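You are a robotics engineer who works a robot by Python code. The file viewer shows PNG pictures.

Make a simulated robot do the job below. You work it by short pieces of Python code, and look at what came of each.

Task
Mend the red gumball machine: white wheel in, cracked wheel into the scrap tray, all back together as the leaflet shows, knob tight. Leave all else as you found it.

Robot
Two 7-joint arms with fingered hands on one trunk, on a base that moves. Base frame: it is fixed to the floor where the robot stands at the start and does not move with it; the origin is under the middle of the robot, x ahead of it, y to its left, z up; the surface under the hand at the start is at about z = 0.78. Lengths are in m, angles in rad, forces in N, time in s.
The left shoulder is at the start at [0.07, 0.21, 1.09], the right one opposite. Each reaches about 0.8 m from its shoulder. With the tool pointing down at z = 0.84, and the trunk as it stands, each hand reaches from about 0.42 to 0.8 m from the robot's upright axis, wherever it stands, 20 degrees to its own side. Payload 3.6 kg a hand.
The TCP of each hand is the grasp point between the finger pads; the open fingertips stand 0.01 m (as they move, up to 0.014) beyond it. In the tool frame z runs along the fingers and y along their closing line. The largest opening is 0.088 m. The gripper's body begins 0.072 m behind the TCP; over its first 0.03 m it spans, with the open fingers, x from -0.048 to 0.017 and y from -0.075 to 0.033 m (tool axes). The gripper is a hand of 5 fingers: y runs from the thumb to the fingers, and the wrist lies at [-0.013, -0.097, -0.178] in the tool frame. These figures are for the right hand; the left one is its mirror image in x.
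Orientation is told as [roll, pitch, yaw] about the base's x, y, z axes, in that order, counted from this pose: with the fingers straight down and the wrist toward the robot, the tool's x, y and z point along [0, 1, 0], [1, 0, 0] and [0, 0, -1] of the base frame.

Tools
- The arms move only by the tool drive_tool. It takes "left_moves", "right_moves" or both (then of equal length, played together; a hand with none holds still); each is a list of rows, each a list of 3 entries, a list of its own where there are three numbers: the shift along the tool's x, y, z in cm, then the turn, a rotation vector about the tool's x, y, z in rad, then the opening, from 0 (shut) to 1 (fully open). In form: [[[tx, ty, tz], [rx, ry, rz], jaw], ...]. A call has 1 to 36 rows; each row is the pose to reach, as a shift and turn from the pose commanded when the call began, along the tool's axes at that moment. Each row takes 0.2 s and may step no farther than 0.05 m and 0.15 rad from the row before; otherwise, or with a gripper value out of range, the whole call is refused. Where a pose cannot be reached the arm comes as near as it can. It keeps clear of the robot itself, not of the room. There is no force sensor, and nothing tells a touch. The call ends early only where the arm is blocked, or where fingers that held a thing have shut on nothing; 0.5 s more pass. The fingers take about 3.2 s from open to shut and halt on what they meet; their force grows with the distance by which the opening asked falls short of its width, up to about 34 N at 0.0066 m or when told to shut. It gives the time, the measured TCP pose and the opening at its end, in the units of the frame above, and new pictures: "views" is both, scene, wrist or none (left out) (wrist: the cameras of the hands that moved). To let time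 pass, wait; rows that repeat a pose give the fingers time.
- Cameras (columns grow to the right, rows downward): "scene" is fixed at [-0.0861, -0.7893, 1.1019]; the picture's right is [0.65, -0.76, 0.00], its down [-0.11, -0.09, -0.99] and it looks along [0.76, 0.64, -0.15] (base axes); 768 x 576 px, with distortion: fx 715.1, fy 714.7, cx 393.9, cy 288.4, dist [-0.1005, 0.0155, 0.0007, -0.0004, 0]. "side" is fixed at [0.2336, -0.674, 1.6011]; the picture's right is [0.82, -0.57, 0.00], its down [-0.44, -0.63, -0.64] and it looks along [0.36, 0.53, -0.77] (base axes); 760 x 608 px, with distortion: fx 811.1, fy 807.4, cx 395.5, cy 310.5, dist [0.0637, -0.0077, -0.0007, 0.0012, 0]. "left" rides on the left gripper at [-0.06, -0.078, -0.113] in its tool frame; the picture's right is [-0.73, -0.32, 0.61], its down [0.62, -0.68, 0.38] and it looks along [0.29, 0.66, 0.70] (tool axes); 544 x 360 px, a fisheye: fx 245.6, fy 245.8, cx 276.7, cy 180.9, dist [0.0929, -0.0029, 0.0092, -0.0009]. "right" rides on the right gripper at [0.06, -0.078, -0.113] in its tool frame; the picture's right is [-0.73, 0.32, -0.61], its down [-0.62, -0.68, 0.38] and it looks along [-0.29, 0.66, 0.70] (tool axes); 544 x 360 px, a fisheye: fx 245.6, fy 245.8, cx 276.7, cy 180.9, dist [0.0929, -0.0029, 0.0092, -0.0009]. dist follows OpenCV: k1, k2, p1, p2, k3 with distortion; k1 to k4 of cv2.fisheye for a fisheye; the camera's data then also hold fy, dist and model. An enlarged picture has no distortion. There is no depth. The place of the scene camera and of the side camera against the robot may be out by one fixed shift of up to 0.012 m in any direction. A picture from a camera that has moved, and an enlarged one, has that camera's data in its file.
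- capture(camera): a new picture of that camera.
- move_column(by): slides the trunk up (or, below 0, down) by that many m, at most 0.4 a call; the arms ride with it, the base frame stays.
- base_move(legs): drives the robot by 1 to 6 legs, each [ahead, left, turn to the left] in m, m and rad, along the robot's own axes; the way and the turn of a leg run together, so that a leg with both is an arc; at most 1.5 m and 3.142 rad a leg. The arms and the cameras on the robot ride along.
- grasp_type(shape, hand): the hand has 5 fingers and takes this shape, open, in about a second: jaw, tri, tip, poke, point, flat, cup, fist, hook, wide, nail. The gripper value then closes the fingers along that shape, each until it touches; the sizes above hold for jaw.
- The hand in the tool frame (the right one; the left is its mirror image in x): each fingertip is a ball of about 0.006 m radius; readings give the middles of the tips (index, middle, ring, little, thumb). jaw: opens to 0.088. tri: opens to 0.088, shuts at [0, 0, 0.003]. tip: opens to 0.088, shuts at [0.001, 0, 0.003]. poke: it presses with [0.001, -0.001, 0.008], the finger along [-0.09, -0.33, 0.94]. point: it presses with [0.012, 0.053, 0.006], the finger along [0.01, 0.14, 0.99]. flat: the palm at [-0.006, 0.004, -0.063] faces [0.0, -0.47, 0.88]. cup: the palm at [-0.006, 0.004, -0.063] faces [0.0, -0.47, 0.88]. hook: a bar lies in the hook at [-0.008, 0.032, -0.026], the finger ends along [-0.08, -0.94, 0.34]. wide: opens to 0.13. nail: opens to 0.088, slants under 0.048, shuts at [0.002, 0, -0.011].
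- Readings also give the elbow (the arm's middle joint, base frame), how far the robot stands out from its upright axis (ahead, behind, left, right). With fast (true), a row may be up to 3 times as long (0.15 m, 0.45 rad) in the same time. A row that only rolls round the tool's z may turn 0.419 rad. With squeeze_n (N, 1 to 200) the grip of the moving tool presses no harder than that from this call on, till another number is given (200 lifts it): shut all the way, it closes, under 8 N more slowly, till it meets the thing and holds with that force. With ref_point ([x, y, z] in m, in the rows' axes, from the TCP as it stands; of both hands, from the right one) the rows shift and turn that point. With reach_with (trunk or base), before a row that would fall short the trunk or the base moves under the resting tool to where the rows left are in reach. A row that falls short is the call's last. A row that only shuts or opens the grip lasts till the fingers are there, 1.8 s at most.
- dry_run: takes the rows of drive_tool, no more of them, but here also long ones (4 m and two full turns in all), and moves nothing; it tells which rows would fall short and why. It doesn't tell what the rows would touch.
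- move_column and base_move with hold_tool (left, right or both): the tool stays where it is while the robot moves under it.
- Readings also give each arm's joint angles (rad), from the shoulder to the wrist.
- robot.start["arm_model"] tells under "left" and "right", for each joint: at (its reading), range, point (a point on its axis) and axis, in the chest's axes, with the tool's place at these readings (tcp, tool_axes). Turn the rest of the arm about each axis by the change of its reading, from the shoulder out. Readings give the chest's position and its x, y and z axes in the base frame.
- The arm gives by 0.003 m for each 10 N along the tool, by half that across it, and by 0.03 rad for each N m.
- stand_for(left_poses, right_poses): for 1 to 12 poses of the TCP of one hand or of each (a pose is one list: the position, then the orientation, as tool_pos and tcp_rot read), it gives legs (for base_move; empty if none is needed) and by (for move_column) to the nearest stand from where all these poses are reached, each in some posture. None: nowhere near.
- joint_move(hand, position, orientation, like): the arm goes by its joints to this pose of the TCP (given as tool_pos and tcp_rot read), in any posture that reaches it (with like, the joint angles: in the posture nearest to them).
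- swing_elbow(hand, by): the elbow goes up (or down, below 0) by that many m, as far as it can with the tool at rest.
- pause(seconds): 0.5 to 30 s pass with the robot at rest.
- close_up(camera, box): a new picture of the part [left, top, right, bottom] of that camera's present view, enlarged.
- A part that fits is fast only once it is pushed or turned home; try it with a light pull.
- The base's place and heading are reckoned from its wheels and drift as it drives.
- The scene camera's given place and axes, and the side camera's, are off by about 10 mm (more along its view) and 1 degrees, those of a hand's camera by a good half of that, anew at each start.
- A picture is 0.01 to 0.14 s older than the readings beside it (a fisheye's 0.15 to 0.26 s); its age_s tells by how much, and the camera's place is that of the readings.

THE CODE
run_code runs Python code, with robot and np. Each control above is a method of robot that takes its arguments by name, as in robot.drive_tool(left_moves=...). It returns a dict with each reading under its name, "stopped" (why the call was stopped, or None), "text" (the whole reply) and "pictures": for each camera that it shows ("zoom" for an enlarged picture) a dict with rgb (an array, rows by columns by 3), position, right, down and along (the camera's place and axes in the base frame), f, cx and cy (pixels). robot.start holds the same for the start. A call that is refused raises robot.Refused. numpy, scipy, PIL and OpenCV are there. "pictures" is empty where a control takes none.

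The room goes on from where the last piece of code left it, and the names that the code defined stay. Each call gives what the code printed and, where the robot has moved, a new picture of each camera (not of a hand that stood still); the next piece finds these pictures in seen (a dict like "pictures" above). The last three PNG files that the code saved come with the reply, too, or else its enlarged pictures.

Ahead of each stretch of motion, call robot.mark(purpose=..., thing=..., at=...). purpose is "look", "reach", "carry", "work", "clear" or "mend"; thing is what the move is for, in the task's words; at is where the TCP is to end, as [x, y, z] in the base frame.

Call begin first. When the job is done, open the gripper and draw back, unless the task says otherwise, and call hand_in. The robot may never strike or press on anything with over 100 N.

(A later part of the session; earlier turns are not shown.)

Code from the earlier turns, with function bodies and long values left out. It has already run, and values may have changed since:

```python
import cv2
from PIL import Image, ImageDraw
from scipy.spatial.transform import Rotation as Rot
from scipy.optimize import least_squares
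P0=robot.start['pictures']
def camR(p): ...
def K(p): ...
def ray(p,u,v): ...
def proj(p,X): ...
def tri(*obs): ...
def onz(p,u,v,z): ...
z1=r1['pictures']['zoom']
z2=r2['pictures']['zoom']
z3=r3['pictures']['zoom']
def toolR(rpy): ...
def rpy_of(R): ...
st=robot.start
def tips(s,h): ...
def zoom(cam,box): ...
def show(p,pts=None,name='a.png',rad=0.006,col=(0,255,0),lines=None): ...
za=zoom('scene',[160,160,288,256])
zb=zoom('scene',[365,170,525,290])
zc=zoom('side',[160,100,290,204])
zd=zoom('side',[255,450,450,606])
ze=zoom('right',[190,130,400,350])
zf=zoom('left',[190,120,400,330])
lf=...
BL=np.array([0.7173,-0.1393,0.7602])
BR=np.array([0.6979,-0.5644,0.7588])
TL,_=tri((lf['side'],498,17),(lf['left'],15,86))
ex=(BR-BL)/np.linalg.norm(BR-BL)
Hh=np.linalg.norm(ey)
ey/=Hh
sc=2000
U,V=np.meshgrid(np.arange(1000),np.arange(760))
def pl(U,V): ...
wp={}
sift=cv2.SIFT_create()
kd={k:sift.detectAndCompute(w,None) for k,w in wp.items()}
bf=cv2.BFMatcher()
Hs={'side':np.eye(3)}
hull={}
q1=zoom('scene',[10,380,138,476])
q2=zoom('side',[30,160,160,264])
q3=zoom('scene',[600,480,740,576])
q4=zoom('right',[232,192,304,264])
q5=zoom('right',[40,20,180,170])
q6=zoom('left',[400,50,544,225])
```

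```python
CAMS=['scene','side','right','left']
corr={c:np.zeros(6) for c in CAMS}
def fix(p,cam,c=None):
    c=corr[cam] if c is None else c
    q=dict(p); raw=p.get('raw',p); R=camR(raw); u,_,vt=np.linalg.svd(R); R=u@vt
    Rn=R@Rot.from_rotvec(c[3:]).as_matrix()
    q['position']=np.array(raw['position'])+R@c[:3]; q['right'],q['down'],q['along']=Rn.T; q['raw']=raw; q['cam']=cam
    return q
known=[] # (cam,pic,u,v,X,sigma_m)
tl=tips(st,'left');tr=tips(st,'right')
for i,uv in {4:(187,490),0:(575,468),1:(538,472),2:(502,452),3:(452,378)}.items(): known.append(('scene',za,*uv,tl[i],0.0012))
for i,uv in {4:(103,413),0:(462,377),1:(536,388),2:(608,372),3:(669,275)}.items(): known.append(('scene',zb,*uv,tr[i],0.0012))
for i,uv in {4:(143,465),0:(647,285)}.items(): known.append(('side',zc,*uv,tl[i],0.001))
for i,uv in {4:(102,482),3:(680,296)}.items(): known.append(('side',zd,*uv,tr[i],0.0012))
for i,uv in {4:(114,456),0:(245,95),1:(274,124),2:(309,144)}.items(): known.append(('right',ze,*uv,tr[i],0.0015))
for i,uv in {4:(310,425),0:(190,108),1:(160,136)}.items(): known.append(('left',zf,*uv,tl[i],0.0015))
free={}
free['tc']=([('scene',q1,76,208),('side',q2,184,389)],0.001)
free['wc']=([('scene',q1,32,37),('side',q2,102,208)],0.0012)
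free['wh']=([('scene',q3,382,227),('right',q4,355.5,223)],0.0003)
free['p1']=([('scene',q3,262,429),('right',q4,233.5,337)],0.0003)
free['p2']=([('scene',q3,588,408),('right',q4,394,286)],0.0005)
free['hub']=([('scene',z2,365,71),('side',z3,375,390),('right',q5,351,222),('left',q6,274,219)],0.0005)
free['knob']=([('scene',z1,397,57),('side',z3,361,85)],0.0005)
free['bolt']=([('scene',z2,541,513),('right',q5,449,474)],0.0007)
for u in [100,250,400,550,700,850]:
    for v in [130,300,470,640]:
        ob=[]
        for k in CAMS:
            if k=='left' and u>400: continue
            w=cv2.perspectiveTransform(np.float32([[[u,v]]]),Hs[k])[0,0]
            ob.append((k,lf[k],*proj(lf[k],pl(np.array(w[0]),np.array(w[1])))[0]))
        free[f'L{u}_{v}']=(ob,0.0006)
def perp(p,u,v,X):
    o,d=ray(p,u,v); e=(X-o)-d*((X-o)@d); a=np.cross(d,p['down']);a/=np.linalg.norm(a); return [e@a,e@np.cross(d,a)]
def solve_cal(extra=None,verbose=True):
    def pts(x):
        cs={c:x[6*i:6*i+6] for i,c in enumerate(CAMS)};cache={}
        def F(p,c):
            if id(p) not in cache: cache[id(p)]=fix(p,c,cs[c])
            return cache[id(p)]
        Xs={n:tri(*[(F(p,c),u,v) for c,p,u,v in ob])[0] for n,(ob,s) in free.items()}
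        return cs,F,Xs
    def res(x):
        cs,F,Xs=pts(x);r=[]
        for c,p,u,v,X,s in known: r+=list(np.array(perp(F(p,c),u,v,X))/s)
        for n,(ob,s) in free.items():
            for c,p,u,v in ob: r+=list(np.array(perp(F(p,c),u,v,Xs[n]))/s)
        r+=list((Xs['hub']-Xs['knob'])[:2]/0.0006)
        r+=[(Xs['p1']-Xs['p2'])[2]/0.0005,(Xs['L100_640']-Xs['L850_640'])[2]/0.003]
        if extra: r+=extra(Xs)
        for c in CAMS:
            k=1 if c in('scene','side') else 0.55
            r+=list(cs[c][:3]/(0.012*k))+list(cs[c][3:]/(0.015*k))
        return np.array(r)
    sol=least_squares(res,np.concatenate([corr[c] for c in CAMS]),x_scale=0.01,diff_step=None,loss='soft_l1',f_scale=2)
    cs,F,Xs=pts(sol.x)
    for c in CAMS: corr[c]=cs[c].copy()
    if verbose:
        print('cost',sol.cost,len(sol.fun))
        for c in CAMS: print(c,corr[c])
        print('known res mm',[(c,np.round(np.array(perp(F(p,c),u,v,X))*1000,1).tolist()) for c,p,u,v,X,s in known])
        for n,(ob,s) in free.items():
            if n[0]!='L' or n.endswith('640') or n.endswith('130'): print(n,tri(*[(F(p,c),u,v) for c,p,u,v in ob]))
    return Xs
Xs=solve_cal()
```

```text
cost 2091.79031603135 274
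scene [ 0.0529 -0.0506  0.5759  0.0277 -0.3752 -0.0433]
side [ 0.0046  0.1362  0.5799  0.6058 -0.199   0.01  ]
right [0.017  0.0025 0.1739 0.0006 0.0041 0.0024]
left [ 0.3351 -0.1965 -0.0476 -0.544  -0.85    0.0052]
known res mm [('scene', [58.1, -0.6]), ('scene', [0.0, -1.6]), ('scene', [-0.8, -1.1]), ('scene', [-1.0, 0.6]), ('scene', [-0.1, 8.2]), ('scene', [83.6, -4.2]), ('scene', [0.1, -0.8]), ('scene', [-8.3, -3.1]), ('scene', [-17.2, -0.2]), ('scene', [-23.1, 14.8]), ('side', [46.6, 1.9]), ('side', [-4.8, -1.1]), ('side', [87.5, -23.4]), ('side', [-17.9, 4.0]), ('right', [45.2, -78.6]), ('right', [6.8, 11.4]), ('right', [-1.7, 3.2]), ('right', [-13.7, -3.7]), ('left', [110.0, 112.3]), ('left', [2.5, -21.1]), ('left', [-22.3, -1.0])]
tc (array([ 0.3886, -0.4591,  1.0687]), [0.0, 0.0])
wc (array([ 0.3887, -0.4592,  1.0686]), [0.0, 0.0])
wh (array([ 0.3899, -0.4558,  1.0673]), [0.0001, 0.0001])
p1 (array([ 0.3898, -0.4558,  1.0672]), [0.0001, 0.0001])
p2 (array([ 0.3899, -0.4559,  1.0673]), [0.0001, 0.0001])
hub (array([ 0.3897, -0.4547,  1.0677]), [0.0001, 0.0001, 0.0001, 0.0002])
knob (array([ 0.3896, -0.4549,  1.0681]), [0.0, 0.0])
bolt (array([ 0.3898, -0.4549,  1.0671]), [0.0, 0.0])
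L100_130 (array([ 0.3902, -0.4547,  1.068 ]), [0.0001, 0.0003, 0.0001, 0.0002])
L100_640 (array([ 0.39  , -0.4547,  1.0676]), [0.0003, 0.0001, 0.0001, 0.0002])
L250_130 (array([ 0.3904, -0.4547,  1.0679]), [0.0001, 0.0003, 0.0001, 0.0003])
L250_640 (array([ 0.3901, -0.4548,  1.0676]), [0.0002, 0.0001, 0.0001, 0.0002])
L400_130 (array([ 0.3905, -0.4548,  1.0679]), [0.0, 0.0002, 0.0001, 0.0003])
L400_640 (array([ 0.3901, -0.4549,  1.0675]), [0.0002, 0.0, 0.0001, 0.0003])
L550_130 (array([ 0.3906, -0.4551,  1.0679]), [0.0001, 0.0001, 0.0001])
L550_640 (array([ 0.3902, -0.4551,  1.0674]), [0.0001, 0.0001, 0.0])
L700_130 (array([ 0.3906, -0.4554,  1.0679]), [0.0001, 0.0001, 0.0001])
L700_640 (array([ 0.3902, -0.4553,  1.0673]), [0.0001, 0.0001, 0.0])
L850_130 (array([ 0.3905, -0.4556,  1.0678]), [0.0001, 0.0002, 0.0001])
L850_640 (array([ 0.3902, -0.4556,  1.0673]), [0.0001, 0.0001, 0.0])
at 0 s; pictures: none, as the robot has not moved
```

```python
corr={c:np.zeros(6) for c in CAMS}
for n,(ob,s) in free.items(): print(n,tri(*[(fix(p,c),u,v) for c,p,u,v in ob]))
Image.fromarray(np.vstack([np.hstack([wp['scene'],wp['side']]),np.hstack([wp['right'],wp['left']])])).resize((1200,912)).save('a.png')
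print(Hs)
```

```text
tc (array([0.3232, 0.3103, 0.7587]), [0.0045, 0.0045])
wc (array([0.3246, 0.3345, 0.8011]), [0.0045, 0.0045])
wh (array([ 0.5442, -0.5935,  0.7985]), [0.0009, 0.0009])
p1 (array([ 0.5079, -0.5861,  0.7723]), [0.0001, 0.0001])
p2 (array([ 0.5534, -0.6274,  0.7725]), [0.0011, 0.0011])
hub (array([ 0.5013, -0.2226,  0.9157]), [0.0111, 0.0061, 0.0138, 0.0099])
knob (array([ 0.5032, -0.2235,  1.0853]), [0.0053, 0.0053])
bolt (array([ 0.5113, -0.3008,  0.7514]), [0.0049, 0.0049])
L100_130 (array([ 0.7258, -0.227 ,  1.0252]), [0.0292, 0.0571, 0.0356, 0.0567])
L100_300 (array([ 0.7061, -0.2256,  0.9759]), [0.0422, 0.0351, 0.0328, 0.0312])
L100_470 (array([ 0.6777, -0.2283,  0.932 ]), [0.0613, 0.0175, 0.0354, 0.0612])
L100_640 (array([ 0.6422, -0.2349,  0.8956]), [0.0846, 0.004, 0.0421, 0.1053])
L250_130 (array([ 0.7695, -0.2646,  1.0036]), [0.0187, 0.0385, 0.0326, 0.0558])
L250_300 (array([ 0.7491, -0.2633,  0.9501]), [0.0272, 0.0156, 0.0246, 0.0204])
L250_470 (array([ 0.7176, -0.2658,  0.9032]), [0.0466, 0.0029, 0.0277, 0.0611])
L250_640 (array([ 0.6774, -0.2719,  0.8657]), [0.0716, 0.0148, 0.0391, 0.1117])
L400_130 (array([ 0.8153, -0.3103,  0.9807]), [0.0174, 0.0192, 0.0316, 0.0578])
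L400_300 (array([ 0.794 , -0.3093,  0.9227]), [0.0123, 0.0059, 0.013, 0.0044])
L400_470 (array([ 0.7598, -0.3111,  0.8728]), [0.031, 0.023, 0.017, 0.0634])
L400_640 (array([ 0.7142, -0.3161,  0.8345]), [0.058, 0.0343, 0.0365, 0.1204])
L550_130 (array([ 0.8382, -0.3821,  0.9914]), [0.0108, 0.008, 0.013])
L550_300 (array([ 0.798 , -0.382 ,  0.9172]), [0.0094, 0.0084, 0.0116])
L550_470 (array([ 0.7579, -0.382 ,  0.8438]), [0.0083, 0.0084, 0.0098])
L550_640 (array([ 0.7176, -0.3821,  0.7717]), [0.0076, 0.0081, 0.008])
L700_130 (array([ 0.8341, -0.4595,  0.9914]), [0.0103, 0.0081, 0.0125])
L700_300 (array([ 0.7937, -0.4591,  0.9174]), [0.009, 0.0084, 0.0109])
L700_470 (array([ 0.7533, -0.4588,  0.8443]), [0.0079, 0.0084, 0.0092])
L700_640 (array([ 0.7129, -0.4585,  0.7725]), [0.0071, 0.0081, 0.0074])
L850_130 (array([ 0.8297, -0.5368,  0.9914]), [0.01, 0.0081, 0.012])
L850_300 (array([ 0.789 , -0.5361,  0.9177]), [0.0088, 0.0083, 0.0105])
L850_470 (array([ 0.7484, -0.5353,  0.845 ]), [0.0076, 0.0083, 0.0088])
L850_640 (array([ 0.708 , -0.5346,  0.7734]), [0.0068, 0.008, 0.0071])
{'side': array([[1., 0., 0.],
       [0., 1., 0.],
       [0., 0., 1.]]), 'scene': array([[ 0.9924, -0.0097, 37.3743],
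       [-0.0019,  0.9364, 31.8935],
       [-0.    ,  0.    ,  1.    ]]), 'right': array([[  1.0224,   0.0178, -31.4525],
       [  0.002 ,   0.9733, -18.3878],
       [  0.    ,  -0.    ,   1.    ]]), 'left': array([[-21.122 ,  25.8069, 406.1197],
       [-14.9911,  18.3146, 288.5142],
       [ -0.0524,   0.064 ,   1.    ]])}
at 0 s; pictures: a.png
```

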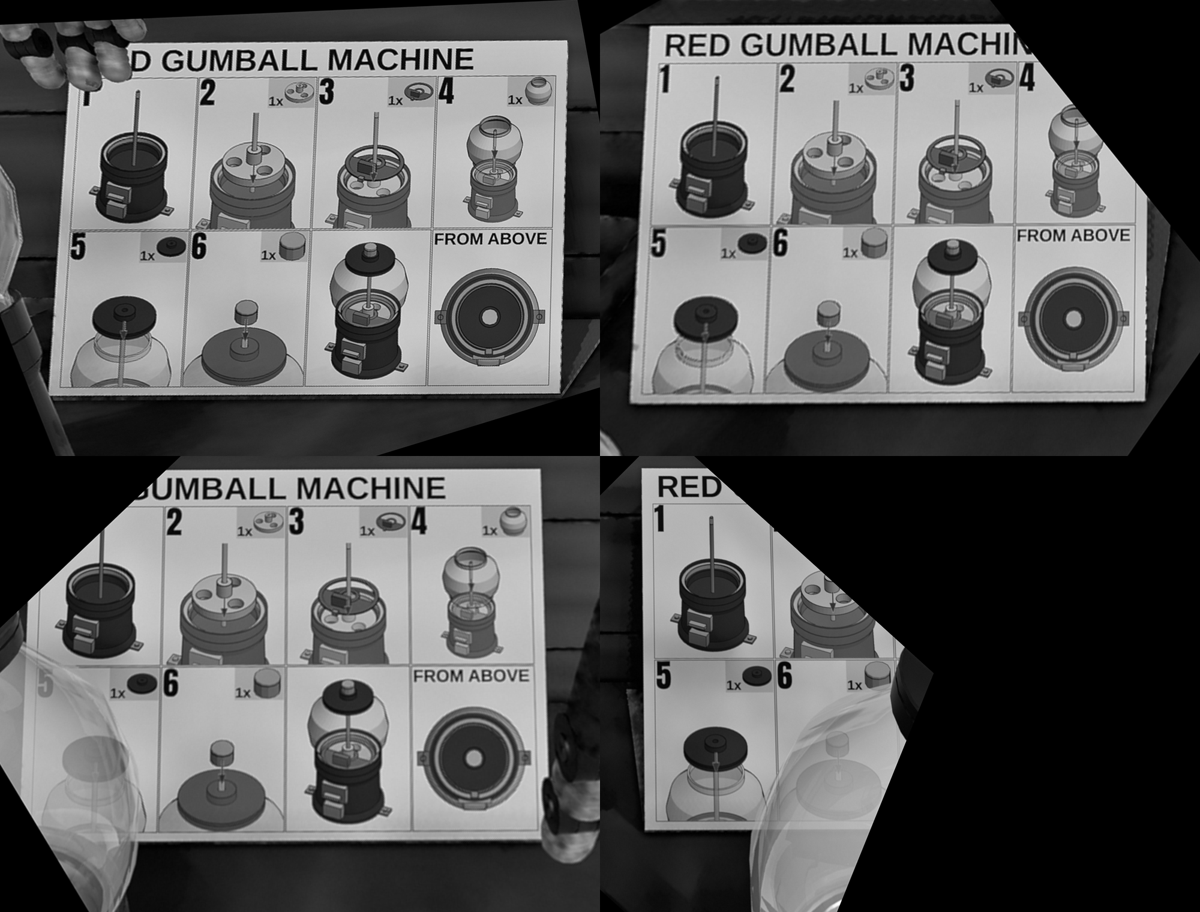

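```python
k='left'
m=[a for a,b in bf.knnMatch(kd['side'][1],kd[k][1],k=2) if a.distance<0.8*b.distance]
A=np.float32([kd['side'][0][a.queryIdx].pt for a in m]);B=np.float32([kd[k][0][a.trainIdx].pt for a in m])
ok=np.linalg.norm(A-B,axis=1)<60;A=A[ok];B=B[ok]
H,inl=cv2.findHomography(A,B,cv2.RANSAC,1.5);Hs[k]=H;print(H,inl.sum())
for u in [100,250,400,550,700,850]:
    for v in [130,300,470,640]:
        ob=[]
        for k in CAMS:
            if k=='left' and u>400: continue
            w=cv2.perspectiveTransform(np.float32([[[u,v]]]),Hs[k])[0,0]
            ob.append((k,lf[k],*proj(lf[k],pl(np.array(w[0]),np.array(w[1])))[0]))
        free[f'L{u}_{v}']=(ob,0.0006)
Xs=solve_cal()
```

```text
[[  0.9891   0.0592 -15.6313]
 [  0.0056   0.9463 -21.278 ]
 [  0.      -0.       1.    ]] 171
cost 18.512283662393287 274
scene [-0.0025 -0.0142  0.0125  0.0058 -0.0061 -0.005 ]
side [ 0.0003 -0.0036 -0.004   0.0072  0.0035 -0.0058]
right [ 0.0025 -0.0024  0.0133  0.0043  0.0031 -0.0004]
left [-0.0017  0.0042 -0.0012 -0.0045  0.0066 -0.0019]
known res mm [('scene', [1.3, 1.4]), ('scene', [0.2, -0.9]), ('scene', [-0.3, 0.3]), ('scene', [0.2, -0.3]), ('scene', [-1.0, -1.1]), ('scene', [-0.0, 0.3]), ('scene', [0.1, 0.8]), ('scene', [0.5, 0.2]), ('scene', [-0.2, 0.5]), ('scene', [-0.1, -0.8]), ('side', [0.4, 1.1]), ('side', [0.3, -0.5]), ('side', [-0.4, -0.1]), ('side', [-0.1, -0.7]), ('right', [-1.1, 1.2]), ('right', [0.3, -0.2]), ('right', [0.8, 0.6]), ('right', [-0.4, -0.2]), ('left', [1.2, 1.3]), ('left', [-0.8, -0.9]), ('left', [-1.3, 0.2])]
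tc (array([0.3244, 0.3038, 0.7782]), [0.0003, 0.0003])
wc (array([0.3255, 0.328 , 0.8199]), [0.0002, 0.0002])
wh (array([ 0.537 , -0.5826,  0.8228]), [0.0, 0.0])
p1 (array([ 0.5037, -0.5758,  0.7969]), [0.0, 0.0])
p2 (array([ 0.5471, -0.6152,  0.7969]), [0.0, 0.0])
hub (array([ 0.5005, -0.2228,  0.9262]), [0.0005, 0.0012, 0.0007, 0.0004])
knob (array([ 0.5012, -0.2226,  1.1008]), [0.0001, 0.0001])
bolt (array([ 0.4985, -0.3098,  0.784 ]), [0.0008, 0.0008])
L100_130 (array([ 0.8406, -0.1538,  1.0065]), [0.0002, 0.0002, 0.0002, 0.0002])
L100_640 (array([ 0.7181, -0.162 ,  0.7966]), [0.0001, 0.0002, 0.0001, 0.0001])
L250_130 (array([ 0.8373, -0.2294,  1.0062]), [0.0001, 0.0001, 0.0001, 0.0001])
L250_640 (array([ 0.7149, -0.2355,  0.7964]), [0.0001, 0.0001, 0.0001, 0.0001])
L400_130 (array([ 0.8339, -0.3048,  1.006 ]), [0.0001, 0.0001, 0.0002, 0.0002])
L400_640 (array([ 0.7117, -0.309 ,  0.7962]), [0.0, 0.0001, 0.0002, 0.0002])
L550_130 (array([ 0.8302, -0.3805,  1.0059]), [0.0001, 0.0, 0.0001])
L550_640 (array([ 0.7081, -0.3826,  0.7963]), [0.0, 0.0001, 0.0])
L700_130 (array([ 0.8267, -0.4559,  1.0057]), [0.0001, 0.0001, 0.0001])
L700_640 (array([ 0.7048, -0.456 ,  0.7961]), [0.0001, 0.0001, 0.0001])
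L850_130 (array([ 0.8232, -0.5312,  1.0055]), [0.0002, 0.0002, 0.0002])
L850_640 (array([ 0.7016, -0.5293,  0.796 ]), [0.0002, 0.0002, 0.0002])
at 0 s; pictures: none, as the robot has not moved
```

```python
AX=np.array([0.501,-0.2227])
def Z(cam,box): return fix(zoom(cam,box),cam)
def prof(p,u,v,ax=None):
    ax=AX if ax is None else ax
    o,d=ray(p,u,v); t=((ax-o[:2])@d[:2])/(d[:2]@d[:2]); X=o+t*d; e=X[:2]-ax
    return round(float(np.sign(e@p['right'][:2])*np.linalg.norm(e)),4),round(float(X[2]),4)
f1=fix(z1,'scene');f2=fix(z2,'scene');f3=fix(z3,'side');g3=fix(q3,'scene');g5=fix(q5,'right');g6=fix(q6,'left')
for n,uv in {'knobL':(347,62),'knobR':(447,62),'knob botL':(347,126),'bossL':(332,128),'bossR':(463,128),'boss bot':(333,167),'lidL':(205,170),'lidL bot':(206,210),'lidRbot':(588,208),'neckL':(226,222),'gl1':(124,325),'gl2':(98,452),'gl2R':(693,452),'gl3':(117,560),'rodL':(385,400),'rodR':(410,400)}.items(): print(n,prof(f1,*uv))
for n,uv in {'rimL':(163,88),'rimR':(565,88),'l2':(163,140),'l3':(164,185),'footL':(153,470),'footR':(576,470),'hubL':(330,71),'hubR':(401,71),'rodL':(353,30),'rodR':(377,30),'glneck':(183,85),'glneckR':(545,85)}.items(): print(n,prof(f2,*uv))
W=Xs['wh'][:2]
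for n,uv in {'hubL':(301,220),'hubR':(464,245),'holeL':(352,224),'holeR':(412,231),'hubbot':(295,355),'discL':(50,318),'discR':(717,450),'discLb':(46,410)}.items(): print('wheel',n,prof(g3,*uv,W))
def zat(cam,X,half):
    p=robot.capture(camera=cam)['pictures'][cam] if cam in('left','right') else P0[cam]
    p=fix(p,cam);u,v=proj(p,X)[0];Hh,Ww=p['rgb'].shape[:2]
    r=half*p['f']/np.linalg.norm(np.array(X)-p['position']); a=Ww/Hh if cam in('scene','side') else 1
    return Z(cam,[max(0,u-r*a),max(0,v-r),min(Ww,u+r*a),min(Hh,v+r)])
C=np.array([0.485,-0.2227,0.915])
h1=zat('side',C,0.06);h2=zat('right',C,0.06);h3=zat('left',C,0.06)
show(h1,name='a.png');show(h2,name='b.png');show(h3,name='c.png')
```

```text
knobL (-0.0144, 1.0993)
knobR (0.0147, 1.0994)
knob botL (-0.0145, 1.0808)
bossL (-0.0189, 1.0802)
bossR (0.0193, 1.0803)
boss bot (-0.0186, 1.0689)
lidL (-0.0557, 1.0682)
lidL bot (-0.0556, 1.0566)
lidRbot (0.0559, 1.0572)
neckL (-0.0498, 1.053)
gl1 (-0.0797, 1.0235)
gl2 (-0.0878, 0.9864)
gl2R (0.0874, 0.9855)
gl3 (-0.0829, 0.9541)
rodL (-0.0038, 1.0)
rodR (0.0036, 1.0)
rimL (-0.0729, 0.9226)
rimR (0.0726, 0.9212)
l2 (-0.0732, 0.9034)
l3 (-0.0731, 0.8867)
footL (-0.0788, 0.7791)
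footR (0.078, 0.776)
hubL (-0.0128, 0.9268)
hubR (0.013, 0.9265)
rodL (-0.0044, 0.9419)
rodR (0.0043, 0.9418)
glneck (-0.0657, 0.9233)
glneckR (0.0654, 0.922)
wheel hubL (-0.0131, 0.8216)
wheel hubR (0.0131, 0.8222)
wheel holeL (-0.0049, 0.8224)
wheel holeR (0.0048, 0.823)
wheel hubbot (-0.0128, 0.7966)
wheel discL (-0.0539, 0.797)
wheel discR (0.0539, 0.7958)
wheel discLb (-0.0538, 0.7795)
at 0 s; pictures: a.png, b.png, c.png
```

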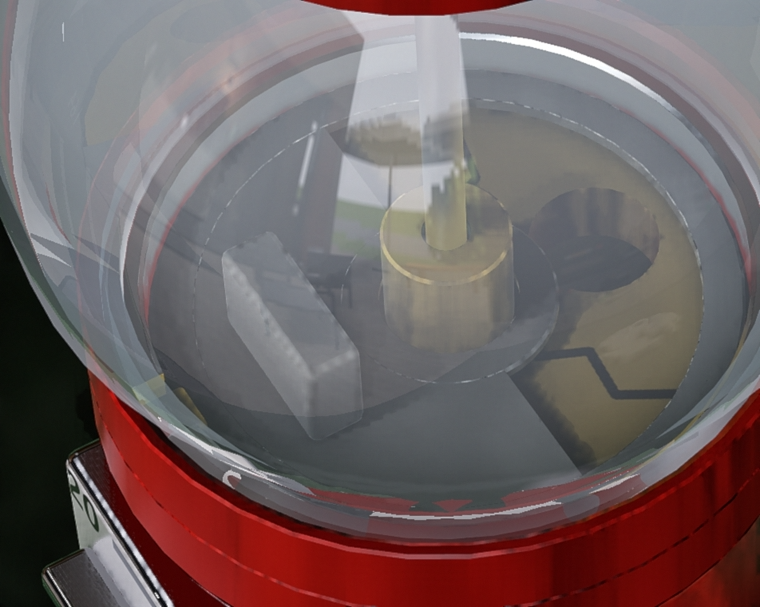

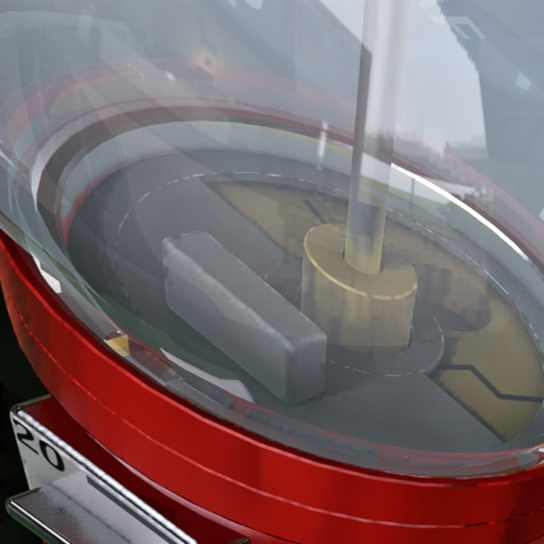

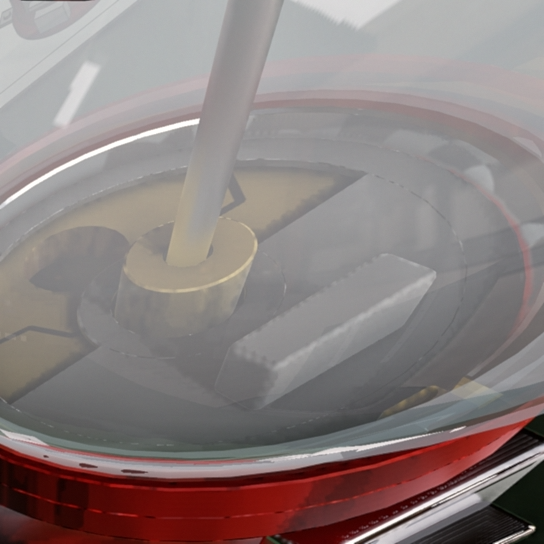

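```python
for n,(a,b,c) in {'+y front':((222,250),(163,240),(273,368)),'+y back':((275,232),(203,230),(232,345)),'-y back':((358,350),(326,335),(385,253)),'-y front':((308,372),(288,345),(437,273))}.items():
    print(n,tri((h1,*a),(h2,*b),(h3,*c)))
print('bottom -y front',tri((h1,313,440),(h2,289,404)))
print('tab',tri((h1,152,383),(h2,118,344),(h3,470,387)))
t1=Z('side',[335,125,535,285]);t2=Z('left',[235,85,355,215])
show(t1,name='a.png');show(t2,name='b.png')
AM=robot.start['arm_model']
def fk(h,q):
    m=AM[h];R=np.eye(3);t=np.zeros(3);pts=[];axs=[]
    for i in range(7):
        p=np.array(m['point'][i]);a=np.array(m['axis'][i]);a=a/np.linalg.norm(a)
        pts.append(R@p+t);axs.append(R@a)
        th=q[i]-m['at'][i];Kx=np.array([[0,-a[2],a[1]],[a[2],0,-a[0]],[-a[1],a[0],0]])
        Ri=np.eye(3)+np.sin(th)*Kx+(1-np.cos(th))*Kx@Kx
        t=t+R@(p-Ri@p);R=R@Ri
    return R@np.array(m['tcp'])+t,R@np.array(m['tool_axes']).T,np.array(pts),np.array(axs)
for h in('left','right'): print(fk(h,st[h+'_joint angles'])[:3]); print(fk(h,np.zeros(7))[:3])
```

```text
+y front (array([ 0.4617, -0.2034,  0.9279]), [0.0006, 0.0007, 0.0005])
+y back (array([ 0.4723, -0.2044,  0.9276]), [0.0003, 0.0006, 0.0003])
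-y back (array([ 0.4707, -0.2385,  0.9278]), [0.0005, 0.0005, 0.0002])
-y front (array([ 0.4601, -0.2377,  0.9282]), [0.0004, 0.0005, 0.0003])
bottom -y front (array([ 0.4593, -0.2387,  0.9073]), [0.0005, 0.0005])
tab (array([ 0.4355, -0.2198,  0.9224]), [0.0008, 0.0025, 0.002])
(array([ 0.4703, -0.0129, -0.0377]), array([[-0.0003,  1.    ,  0.0025],
       [ 1.    ,  0.0003, -0.0041],
       [-0.0041,  0.0025, -1.    ]]), array([[ 0.0681,  0.144 ,  0.    ],
       [ 0.0681,  0.2119, -0.0001],
       [ 0.1404,  0.2427,  0.0479],
       [ 0.3197,  0.2874,  0.161 ],
       [ 0.3538,  0.196 ,  0.1643],
       [ 0.373 ,  0.0004,  0.1398],
       [ 0.4062,  0.0002,  0.096 ]]))
(array([ 0.0399,  0.1981, -0.7985]), array([[ 0.0001,  0.7996, -0.6005],
       [ 1.    , -0.001 , -0.0011],
       [-0.0015, -0.6005, -0.7996]]), array([[ 0.0681,  0.144 ,  0.    ],
       [ 0.0681,  0.2119, -0.0001],
       [ 0.0683,  0.2118, -0.0922],
       [ 0.0978,  0.2115, -0.3068],
       [ 0.0689,  0.2113, -0.4002],
       [ 0.0692,  0.2111, -0.5981],
       [ 0.0693,  0.211 , -0.6531]]))
(array([ 0.3448, -0.4461, -0.0197]), array([[-0.0004,  1.    ,  0.0016],
       [ 1.    ,  0.0004, -0.003 ],
       [-0.003 ,  0.0016, -1.    ]]), array([[ 0.0681, -0.1407,  0.0005],
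       [ 0.0681, -0.2087,  0.0006],
       [ 0.0323, -0.2921,  0.0154],
       [-0.0265, -0.4953,  0.0627],
       [ 0.0633, -0.5017,  0.1004],
       [ 0.2477, -0.4581,  0.158 ],
       [ 0.2808, -0.4582,  0.1142]]))
(array([ 0.0398, -0.1973, -0.7977]), array([[-0.0001,  0.7997, -0.6004],
       [ 1.    , -0.0008, -0.0012],
       [-0.0014, -0.6004, -0.7997]]), array([[ 0.0681, -0.1407,  0.0005],
       [ 0.0681, -0.2087,  0.0006],
       [ 0.0682, -0.2088, -0.0914],
       [ 0.0977, -0.2092, -0.3061],
       [ 0.0688, -0.2093, -0.3993],
       [ 0.0691, -0.2096, -0.5974],
       [ 0.0692, -0.2096, -0.6523]]))
at 0 s; pictures: a.png, b.png
```

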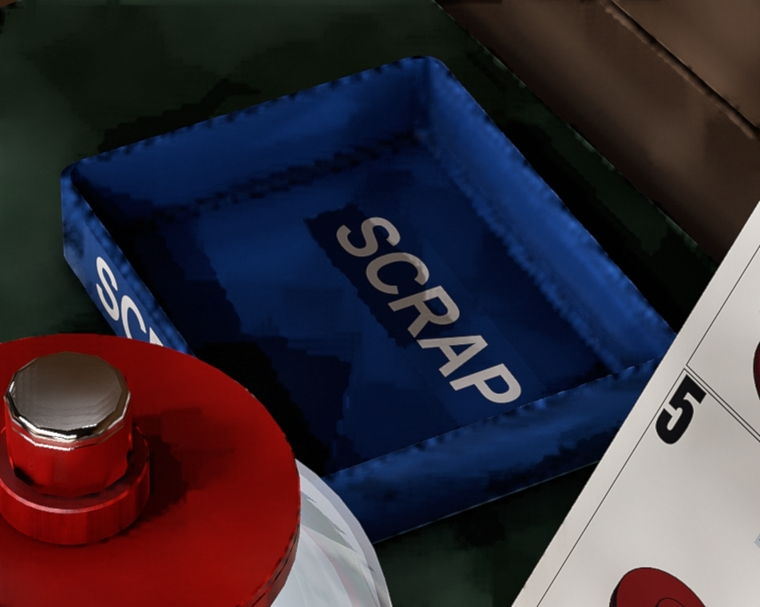

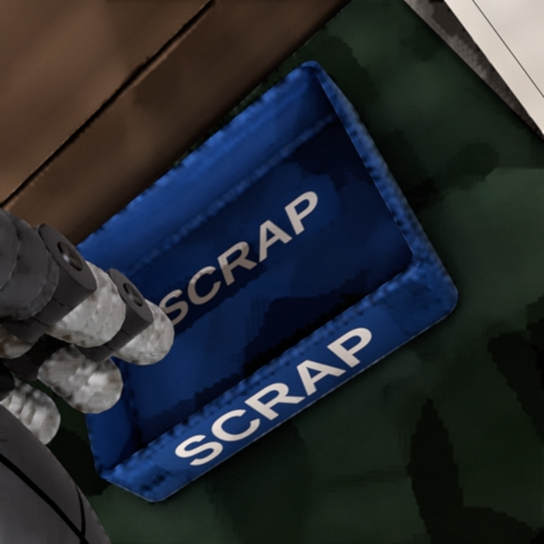

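```python
c0,e=tri((t1,62,172),(t2,98,472));print(c0,e)
print(onz(t1,432,54,c0[2]),onz(t2,312,60,c0[2]),onz(t2,428,262,c0[2]))
print('P letter',tri((t1,497,384),(t2,305,207)))
import time
def ik(h,pos,R,q0,chest,iters=60,mg=0.03):
    lo,hi=np.array(AM[h]['range']).T;lo=lo+mg;hi=hi-mg;q=np.clip(np.array(q0,float),lo,hi);tp=np.array(pos)-chest
    for it in range(iters):
        p,Rq,pts,axs=fk(h,q); e=np.r_[tp-p,0.3*Rot.from_matrix(R@Rq.T).as_rotvec()]
        if np.linalg.norm(e)<3e-4: return q,True
        J=np.vstack([np.cross(axs,p-pts).T,0.3*axs.T]); w=np.ones(7)
        for _ in range(3):
            Jw=J*w; dq=Jw.T@np.linalg.solve(Jw@Jw.T+2e-4*np.eye(6),e)
            bad=((q<=lo+1e-6)&(dq<0))|((q>=hi-1e-6)&(dq>0))
            if not bad.any(): break
            w[bad]=0
        dq*=min(1,0.4/max(np.abs(dq).max(),1e-9)); q=np.clip(q+dq,lo,hi)
    return q,False
def ori(yaw,roll=0,pitch=0): return toolR(np.radians([roll,pitch,yaw]))
def yawrange(h,pos,roll,cz,y0,base=(0,0)):
    chest=np.array([base[0],base[1],cz]); rng=np.random.default_rng(0);q=None
    seeds=[st[h+'_joint angles'],[0.8,1.0,-0.8,1.8,1.5,-0.8,0.3]]
    for s in seeds:
        q,ok=ik(h,pos,ori(y0,roll),s,chest)
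        if ok: break
    if not ok: return None
    out=[]
    for sg in(-1,1):
        qq=q.copy();y=y0
        while abs(y-y0)<240:
            q2,ok=ik(h,pos,ori(y+sg*10,roll),qq,chest,25)
            if not ok: break
            qq=q2;y+=sg*10
        out.append(y)
    return out
t=time.time()
for cz in (1.09,1.2,1.3,1.4):
    print(cz,[(h,z,yawrange(h,[*AX,z],0,cz,y0)) for h,y0 in(('right',40),('left',-60)) for z in (0.92,1.09,1.26)])
print(time.time()-t)
```

```text
[0.712  0.1299 0.8256] [0.0013, 0.0013]
[0.8744 0.1065 0.8256] [ 0.8424 -0.0832  0.8256] [ 0.6797 -0.063   0.8256]
P letter (array([ 0.8066, -0.0287,  0.7833]), [0.0014, 0.0014])
1.09 [('right', 0.92, [-80, 120]), ('right', 1.09, [-50, 90]), ('right', 1.26, [0, 50]), ('left', 0.92, [-110, 0]), ('left', 1.09, [-90, -10]), ('left', 1.26, None)]
1.2 [('right', 0.92, [-100, 140]), ('right', 1.09, [-70, 110]), ('right', 1.26, [-50, 80]), ('left', 0.92, [-100, -10]), ('left', 1.09, [-100, -10]), ('left', 1.26, [-70, -20])]
1.3 [('right', 0.92, [-120, 150]), ('right', 1.09, [-80, 130]), ('right', 1.26, [-60, 100]), ('left', 0.92, [-90, -10]), ('left', 1.09, [-110, -10]), ('left', 1.26, [-100, -10])]
1.4 [('right', 0.92, [-130, 130]), ('right', 1.09, [-100, 140]), ('right', 1.26, [-70, 120]), ('left', 0.92, None), ('left', 1.09, [-100, -10]), ('left', 1.26, [-110, -10])]
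0.6480581760406494
at 0 s; pictures: none, as the robot has not moved
```

```python
for cz in (1.0,1.05,1.1,1.15,1.2):
    print(cz,[(y,ik('left',[0.768,0.035,0.822],ori(y,-30),[1.4,0.2,-1.2,0.8,1.0,-0.5,0.8],np.array([0.0017,-0.0013,cz]),150)[1]) for y in (0,15,30,45)])
robot.mark(purpose='reach',thing='knob',at=[0.501,-0.2227,1.094])
r=robot.move_column(by=0.19)
r=robot.grasp_type(shape='tri',hand='right');last=r
print(r['text'])
```

```text
1.0 [(0, False), (15, True), (30, True), (45, True)]
1.05 [(0, False), (15, True), (30, True), (45, True)]
1.1 [(0, False), (15, False), (30, True), (45, True)]
1.15 [(0, False), (15, False), (30, False), (45, False)]
1.2 [(0, False), (15, False), (30, False), (45, False)]
time_s: 3.9
left_tool_pos: [0.4739, -0.0169, 1.2397]
left_tcp_rot: [0.001, 0.002, -0.001]
left_grip_width: 0.0876
left_shape: jaw
left_fingertips: [[-0.0053, 0.049, 0.0026], [0.0084, 0.0499, 0.0031], [0.0229, 0.0504, -0.0002], [0.0355, 0.0477, -0.016], [-0.0001, -0.05, 0.0004]]
left_joint angles: [2.159, 0.339, -1.74, 1.894, 1.459, -1.412, 1.569]
left_elbow: [0.3231, 0.2847, 1.4398]
right_tool_pos: [0.3493, -0.4494, 1.2571]
right_tcp_rot: [0.001, 0.0, -0.001]
right_grip_width: 0.0864
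right_shape: tri
right_fingertips: [[0.007, 0.0487, 0.0018], [-0.0066, 0.0503, 0.003], [-0.0213, -0.0063, -0.0418], [-0.0314, -0.0077, -0.0454], [-0.0009, -0.0503, 0.001]]
right_joint angles: [1.176, 2.005, -0.752, 2.11, 1.812, -1.237, 0.236]
right_elbow: [-0.0232, -0.4967, 1.3402]
trunk travel left (down, up): [-0.815, 0.125]
robot x, y, heading: [0.002, 0.0011, -0.003]
stands out: [0.538, 0.267, 0.341, 0.566]
chest position: [0.0017, -0.0026, 1.2782]
chest axes: [[1.0, 0.0, -0.0017], [0.0, 1.0, 0.0015], [0.0017, -0.0015, 1.0]]
at 4 s; pictures: scene, right, left, side
```

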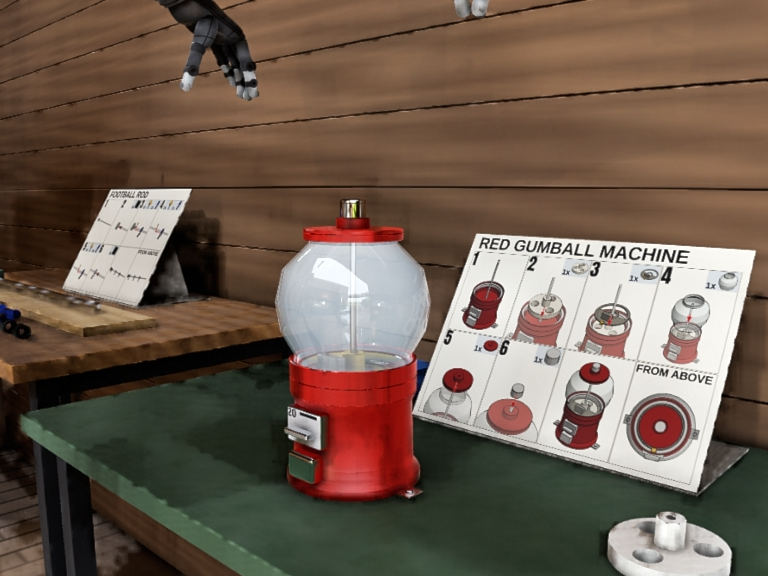

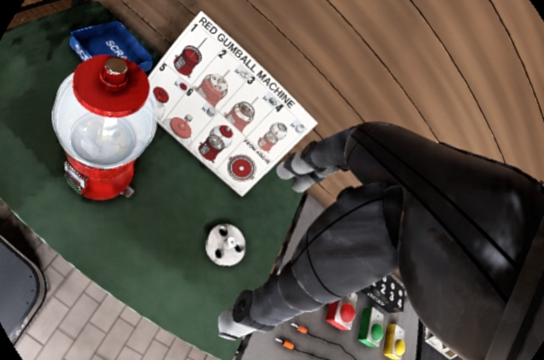

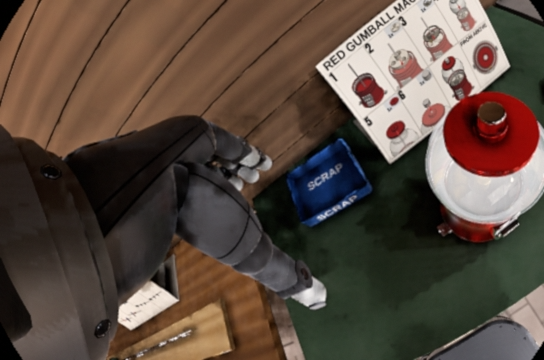

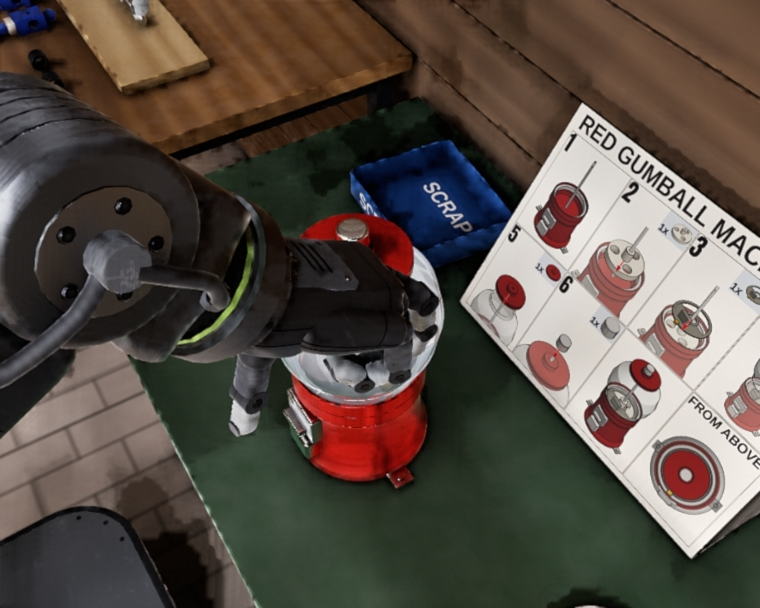

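```python
def circ(c,r,z,n=60): a=np.linspace(0,2*np.pi,n+1); return np.c_[c[0]+r*np.cos(a),c[1]+r*np.sin(a),np.full(n+1,z)]
k1=zat('right',[*AX,1.08],0.065);k2=zat('left',[*AX,1.08],0.065)
ls=[circ(AX,0.0557,1.068),circ(AX,0.019,1.0803),circ(AX,0.0145,1.1)]
show(k1,name='a.png',lines=ls);show(k2,name='b.png',lines=ls)
k3=zat('side',[*AX,1.09],0.03);show(k3,name='c.png',lines=ls)
# state: x,y,z,roll,pitch,yaw(deg),jaw
cmd={'left':np.array([0.4739,-0.0163,1.2394,0,0,0,1.0]),'right':np.array([0.3487,-0.4494,1.2576,0,0,0,1.0])}
def SR(s): return toolR(np.radians(s[3:6]))
def plan(h,wps,start=None,acc=0.3):
    s=(cmd[h] if start is None else start).copy();Ws=[s.copy()];vs=[];bs=[];ws=[]
    for w in wps:
        s=s.copy()
        if 'p' in w: s[:3]=w['p']
        if 'xy' in w: s[:2]=w['xy']
        if 'z' in w: s[2]=w['z']
        if 'd' in w: s[:3]+=w['d']
        for i,kk in((3,'roll'),(4,'pitch'),(5,'yaw'),(6,'jaw')):
            if kk in w: s[i]=w[kk]
        Ws.append(s);vs.append(w.get('v',0.035));bs.append(w.get('b',0.02));ws.append(w.get('w',0.135))
    Ws=np.array(Ws);n=len(wps);Ls=np.linalg.norm(np.diff(Ws[:,:3],axis=0),axis=1)
    pts=[Ws[0]];vv=[];ww=[];f0=0
    for i in range(n):
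        f1=min(0.5,bs[i]/max(Ls[i],1e-6)) if i<n-1 else 0
        a=Ws[i]+(Ws[i+1]-Ws[i])*f0;b=Ws[i+1]-(Ws[i+1]-Ws[i])*f1
        for t in np.linspace(0,1,61)[1:]: pts.append(a+(b-a)*t);vv.append(vs[i]);ww.append(ws[i])
        if i<n-1:
            f0=min(0.5,bs[i]/max(Ls[i+1],1e-6));c=Ws[i+1]+(Ws[i+2]-Ws[i+1])*f0
            for t in np.linspace(0,1,31)[1:]: pts.append((1-t)**2*b+2*t*(1-t)*Ws[i+1]+t*t*c);vv.append(vs[i]*(1-t)+vs[i+1]*t);ww.append(min(ws[i],ws[i+1]))
    pts=np.array(pts);d=np.diff(pts,axis=0)
    dt=np.maximum.reduce([np.linalg.norm(d[:,:3],axis=1)/np.array(vv),np.radians(np.linalg.norm(d[:,3:6],axis=1))/np.array(ww),np.abs(d[:,6])/0.06])+1e-9
    T=np.r_[0,np.cumsum(dt)];tot=T[-1];ta=min(1/acc,np.sqrt(tot/acc));vm=ta*acc;dur=tot/vm+ta;N=max(1,int(np.ceil(dur)))
    tt=np.arange(1,N+1)*dur/N
    sg=np.where(tt<ta,0.5*acc*tt**2,np.where(tt>dur-ta,tot-0.5*acc*(dur-tt)**2,0.5*vm*ta+vm*(tt-ta)))
    return np.array([np.interp(sg,T,pts[:,j]) for j in range(7)]).T
def rows_of(s0,states):
    R=SR(s0);return [[(R.T@(s[:3]-s0[:3])*100).tolist(),Rot.from_matrix(R.T@SR(s)).as_rotvec().tolist(),float(np.clip(s[6],0,1))] for s in states]
log=[]
def rep(h,r=None):
    r=r or last
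    print(h,'t',r['time_s'],'stop',r['stopped'],'pos',r[h+'_tool_pos'],'err mm',np.round((np.array(r[h+'_tool_pos'])-cmd[h][:3])*1000,1),'rpy',np.round(np.degrees(r[h+'_tcp_rot']),1),'w',r[h+'_grip_width'],'q',r[h+'_joint angles'],'chest',r['chest position'])
def run(h,states,**kw):
    global last
    for i in range(0,len(states),36):
        ch=states[i:i+36]
        r=robot.drive_tool(**{h+'_moves':rows_of(cmd[h],ch)},**kw);last=r
        cmd[h]=ch[-1].copy();log.append((h,cmd[h].copy(),np.array(r[h+'_tool_pos']),np.degrees(r[h+'_tcp_rot'])))
        if r['stopped'] or np.linalg.norm(np.array(r[h+'_tool_pos'])-cmd[h][:3])>0.008:
            rep(h);print(r['text']);raise RuntimeError('stopped')
    rep(h);return r
def go(h,*wps,**kw): return run(h,plan(h,wps),**kw)
def grip(h,jaw,n=1,**kw):
    s=cmd[h].copy();s[6]=jaw;r=run(h,np.array([s]*n),**kw);print('  tips',r[h+'_fingertips']);return r
def dry(h,*wps):
    S_=plan(h,wps);n=len(S_)
    if n>36: S_=S_[np.linspace(0,n-1,36).astype(int)]
    print(n,'rows:',robot.dry_run(**{h+'_moves':rows_of(cmd[h],S_)})['text'])
dry('right',dict(p=[*AX,1.15],yaw=-45,jaw=0.52,b=0.03),dict(z=1.094,v=0.015,b=0),dict(yaw=135,w=0.3))
```

```text
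26 rows: every row is in reach
right fingertips at the last pose, as now bent (base frame): [[0.46, -0.192, 1.092], [0.47, -0.181, 1.091], [0.519, -0.211, 1.135], [0.528, -0.205, 1.141], [0.535, -0.257, 1.094]]
at 4 s; pictures: scene, side, a.png, b.png, c.png
```

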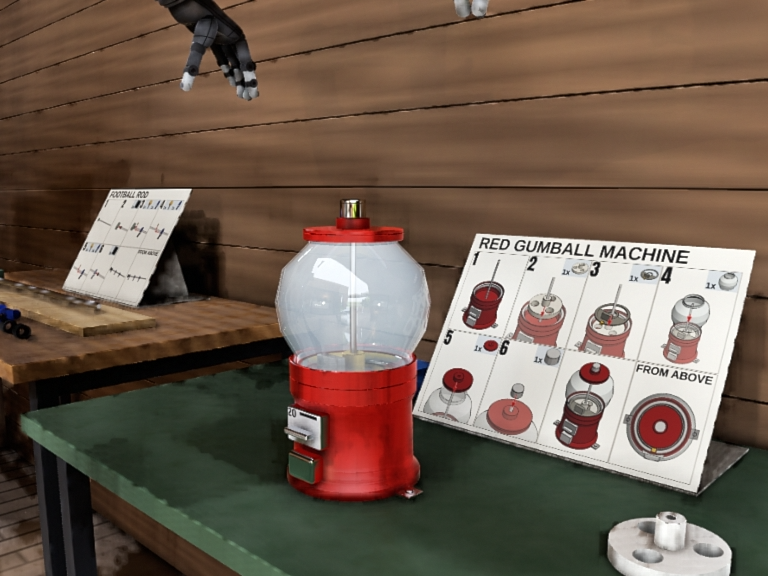

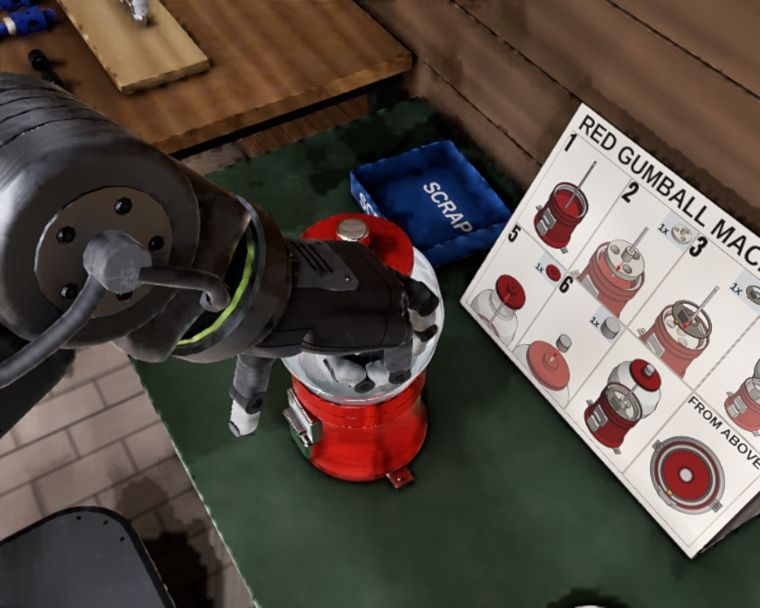

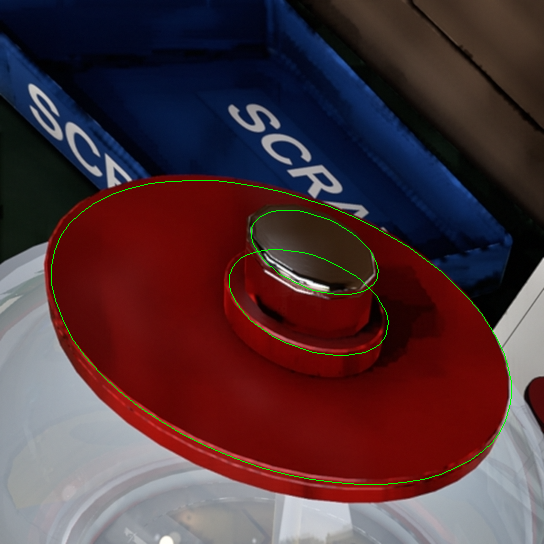

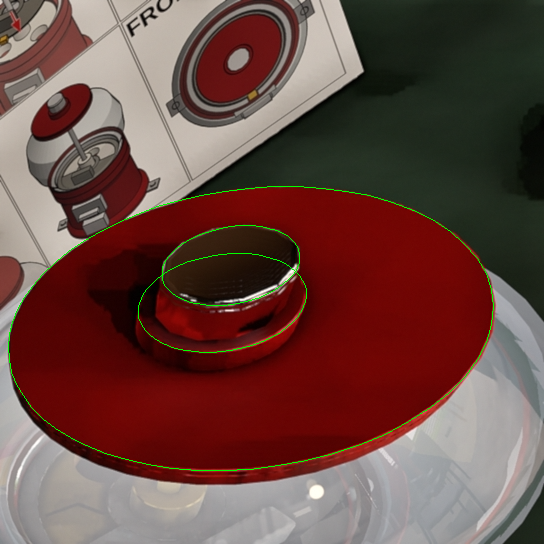

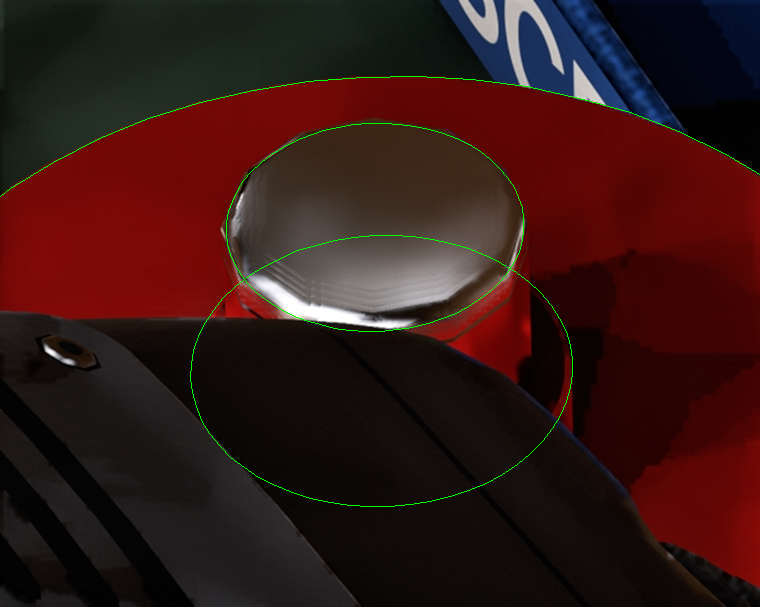

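```python
KB=[288,160,416,256]
ref_knob=Z('scene',KB); ref_base=Z('scene',[272,300,432,420]); ref_side=Z('side',[280,290,440,418]); ref_all=Z('scene',[210,180,490,390])
robot.mark(purpose='reach',thing='knob',at=[0.501,-0.2227,1.095])
r=go('right',dict(p=[*AX,1.15],yaw=-30,jaw=0.53,b=0.03),dict(z=1.095,v=0.015))
print(r['right_fingertips'])
a=Z('scene',KB);b=zat('side',[*AX,1.09],0.04);c=zat('right',[*AX,1.09],0.04)
for p,n in((a,'a'),(b,'b'),(c,'c')): show(p,tips(last,'right'),n+'.png',lines=ls[1:])
```

```text
right t 8.0 stop None pos [0.5017, -0.2207, 1.096] err mm [0.7 2.  1. ] rpy [ -0.1  -0.2 -30.1] w 0.0454 q [-0.864, 2.435, 0.695, 2.14, 1.15, -1.173, 1.979] chest [0.004, -0.0004, 1.2799]
[[0.0071, 0.029, 0.0031], [-0.0074, 0.0289, 0.0028], [-0.0218, -0.0059, -0.0458], [-0.0308, -0.0068, -0.0519], [0.0006, -0.0298, 0.0025]]
at 8 s; pictures: scene, right, side, a.png, b.png, c.png
```

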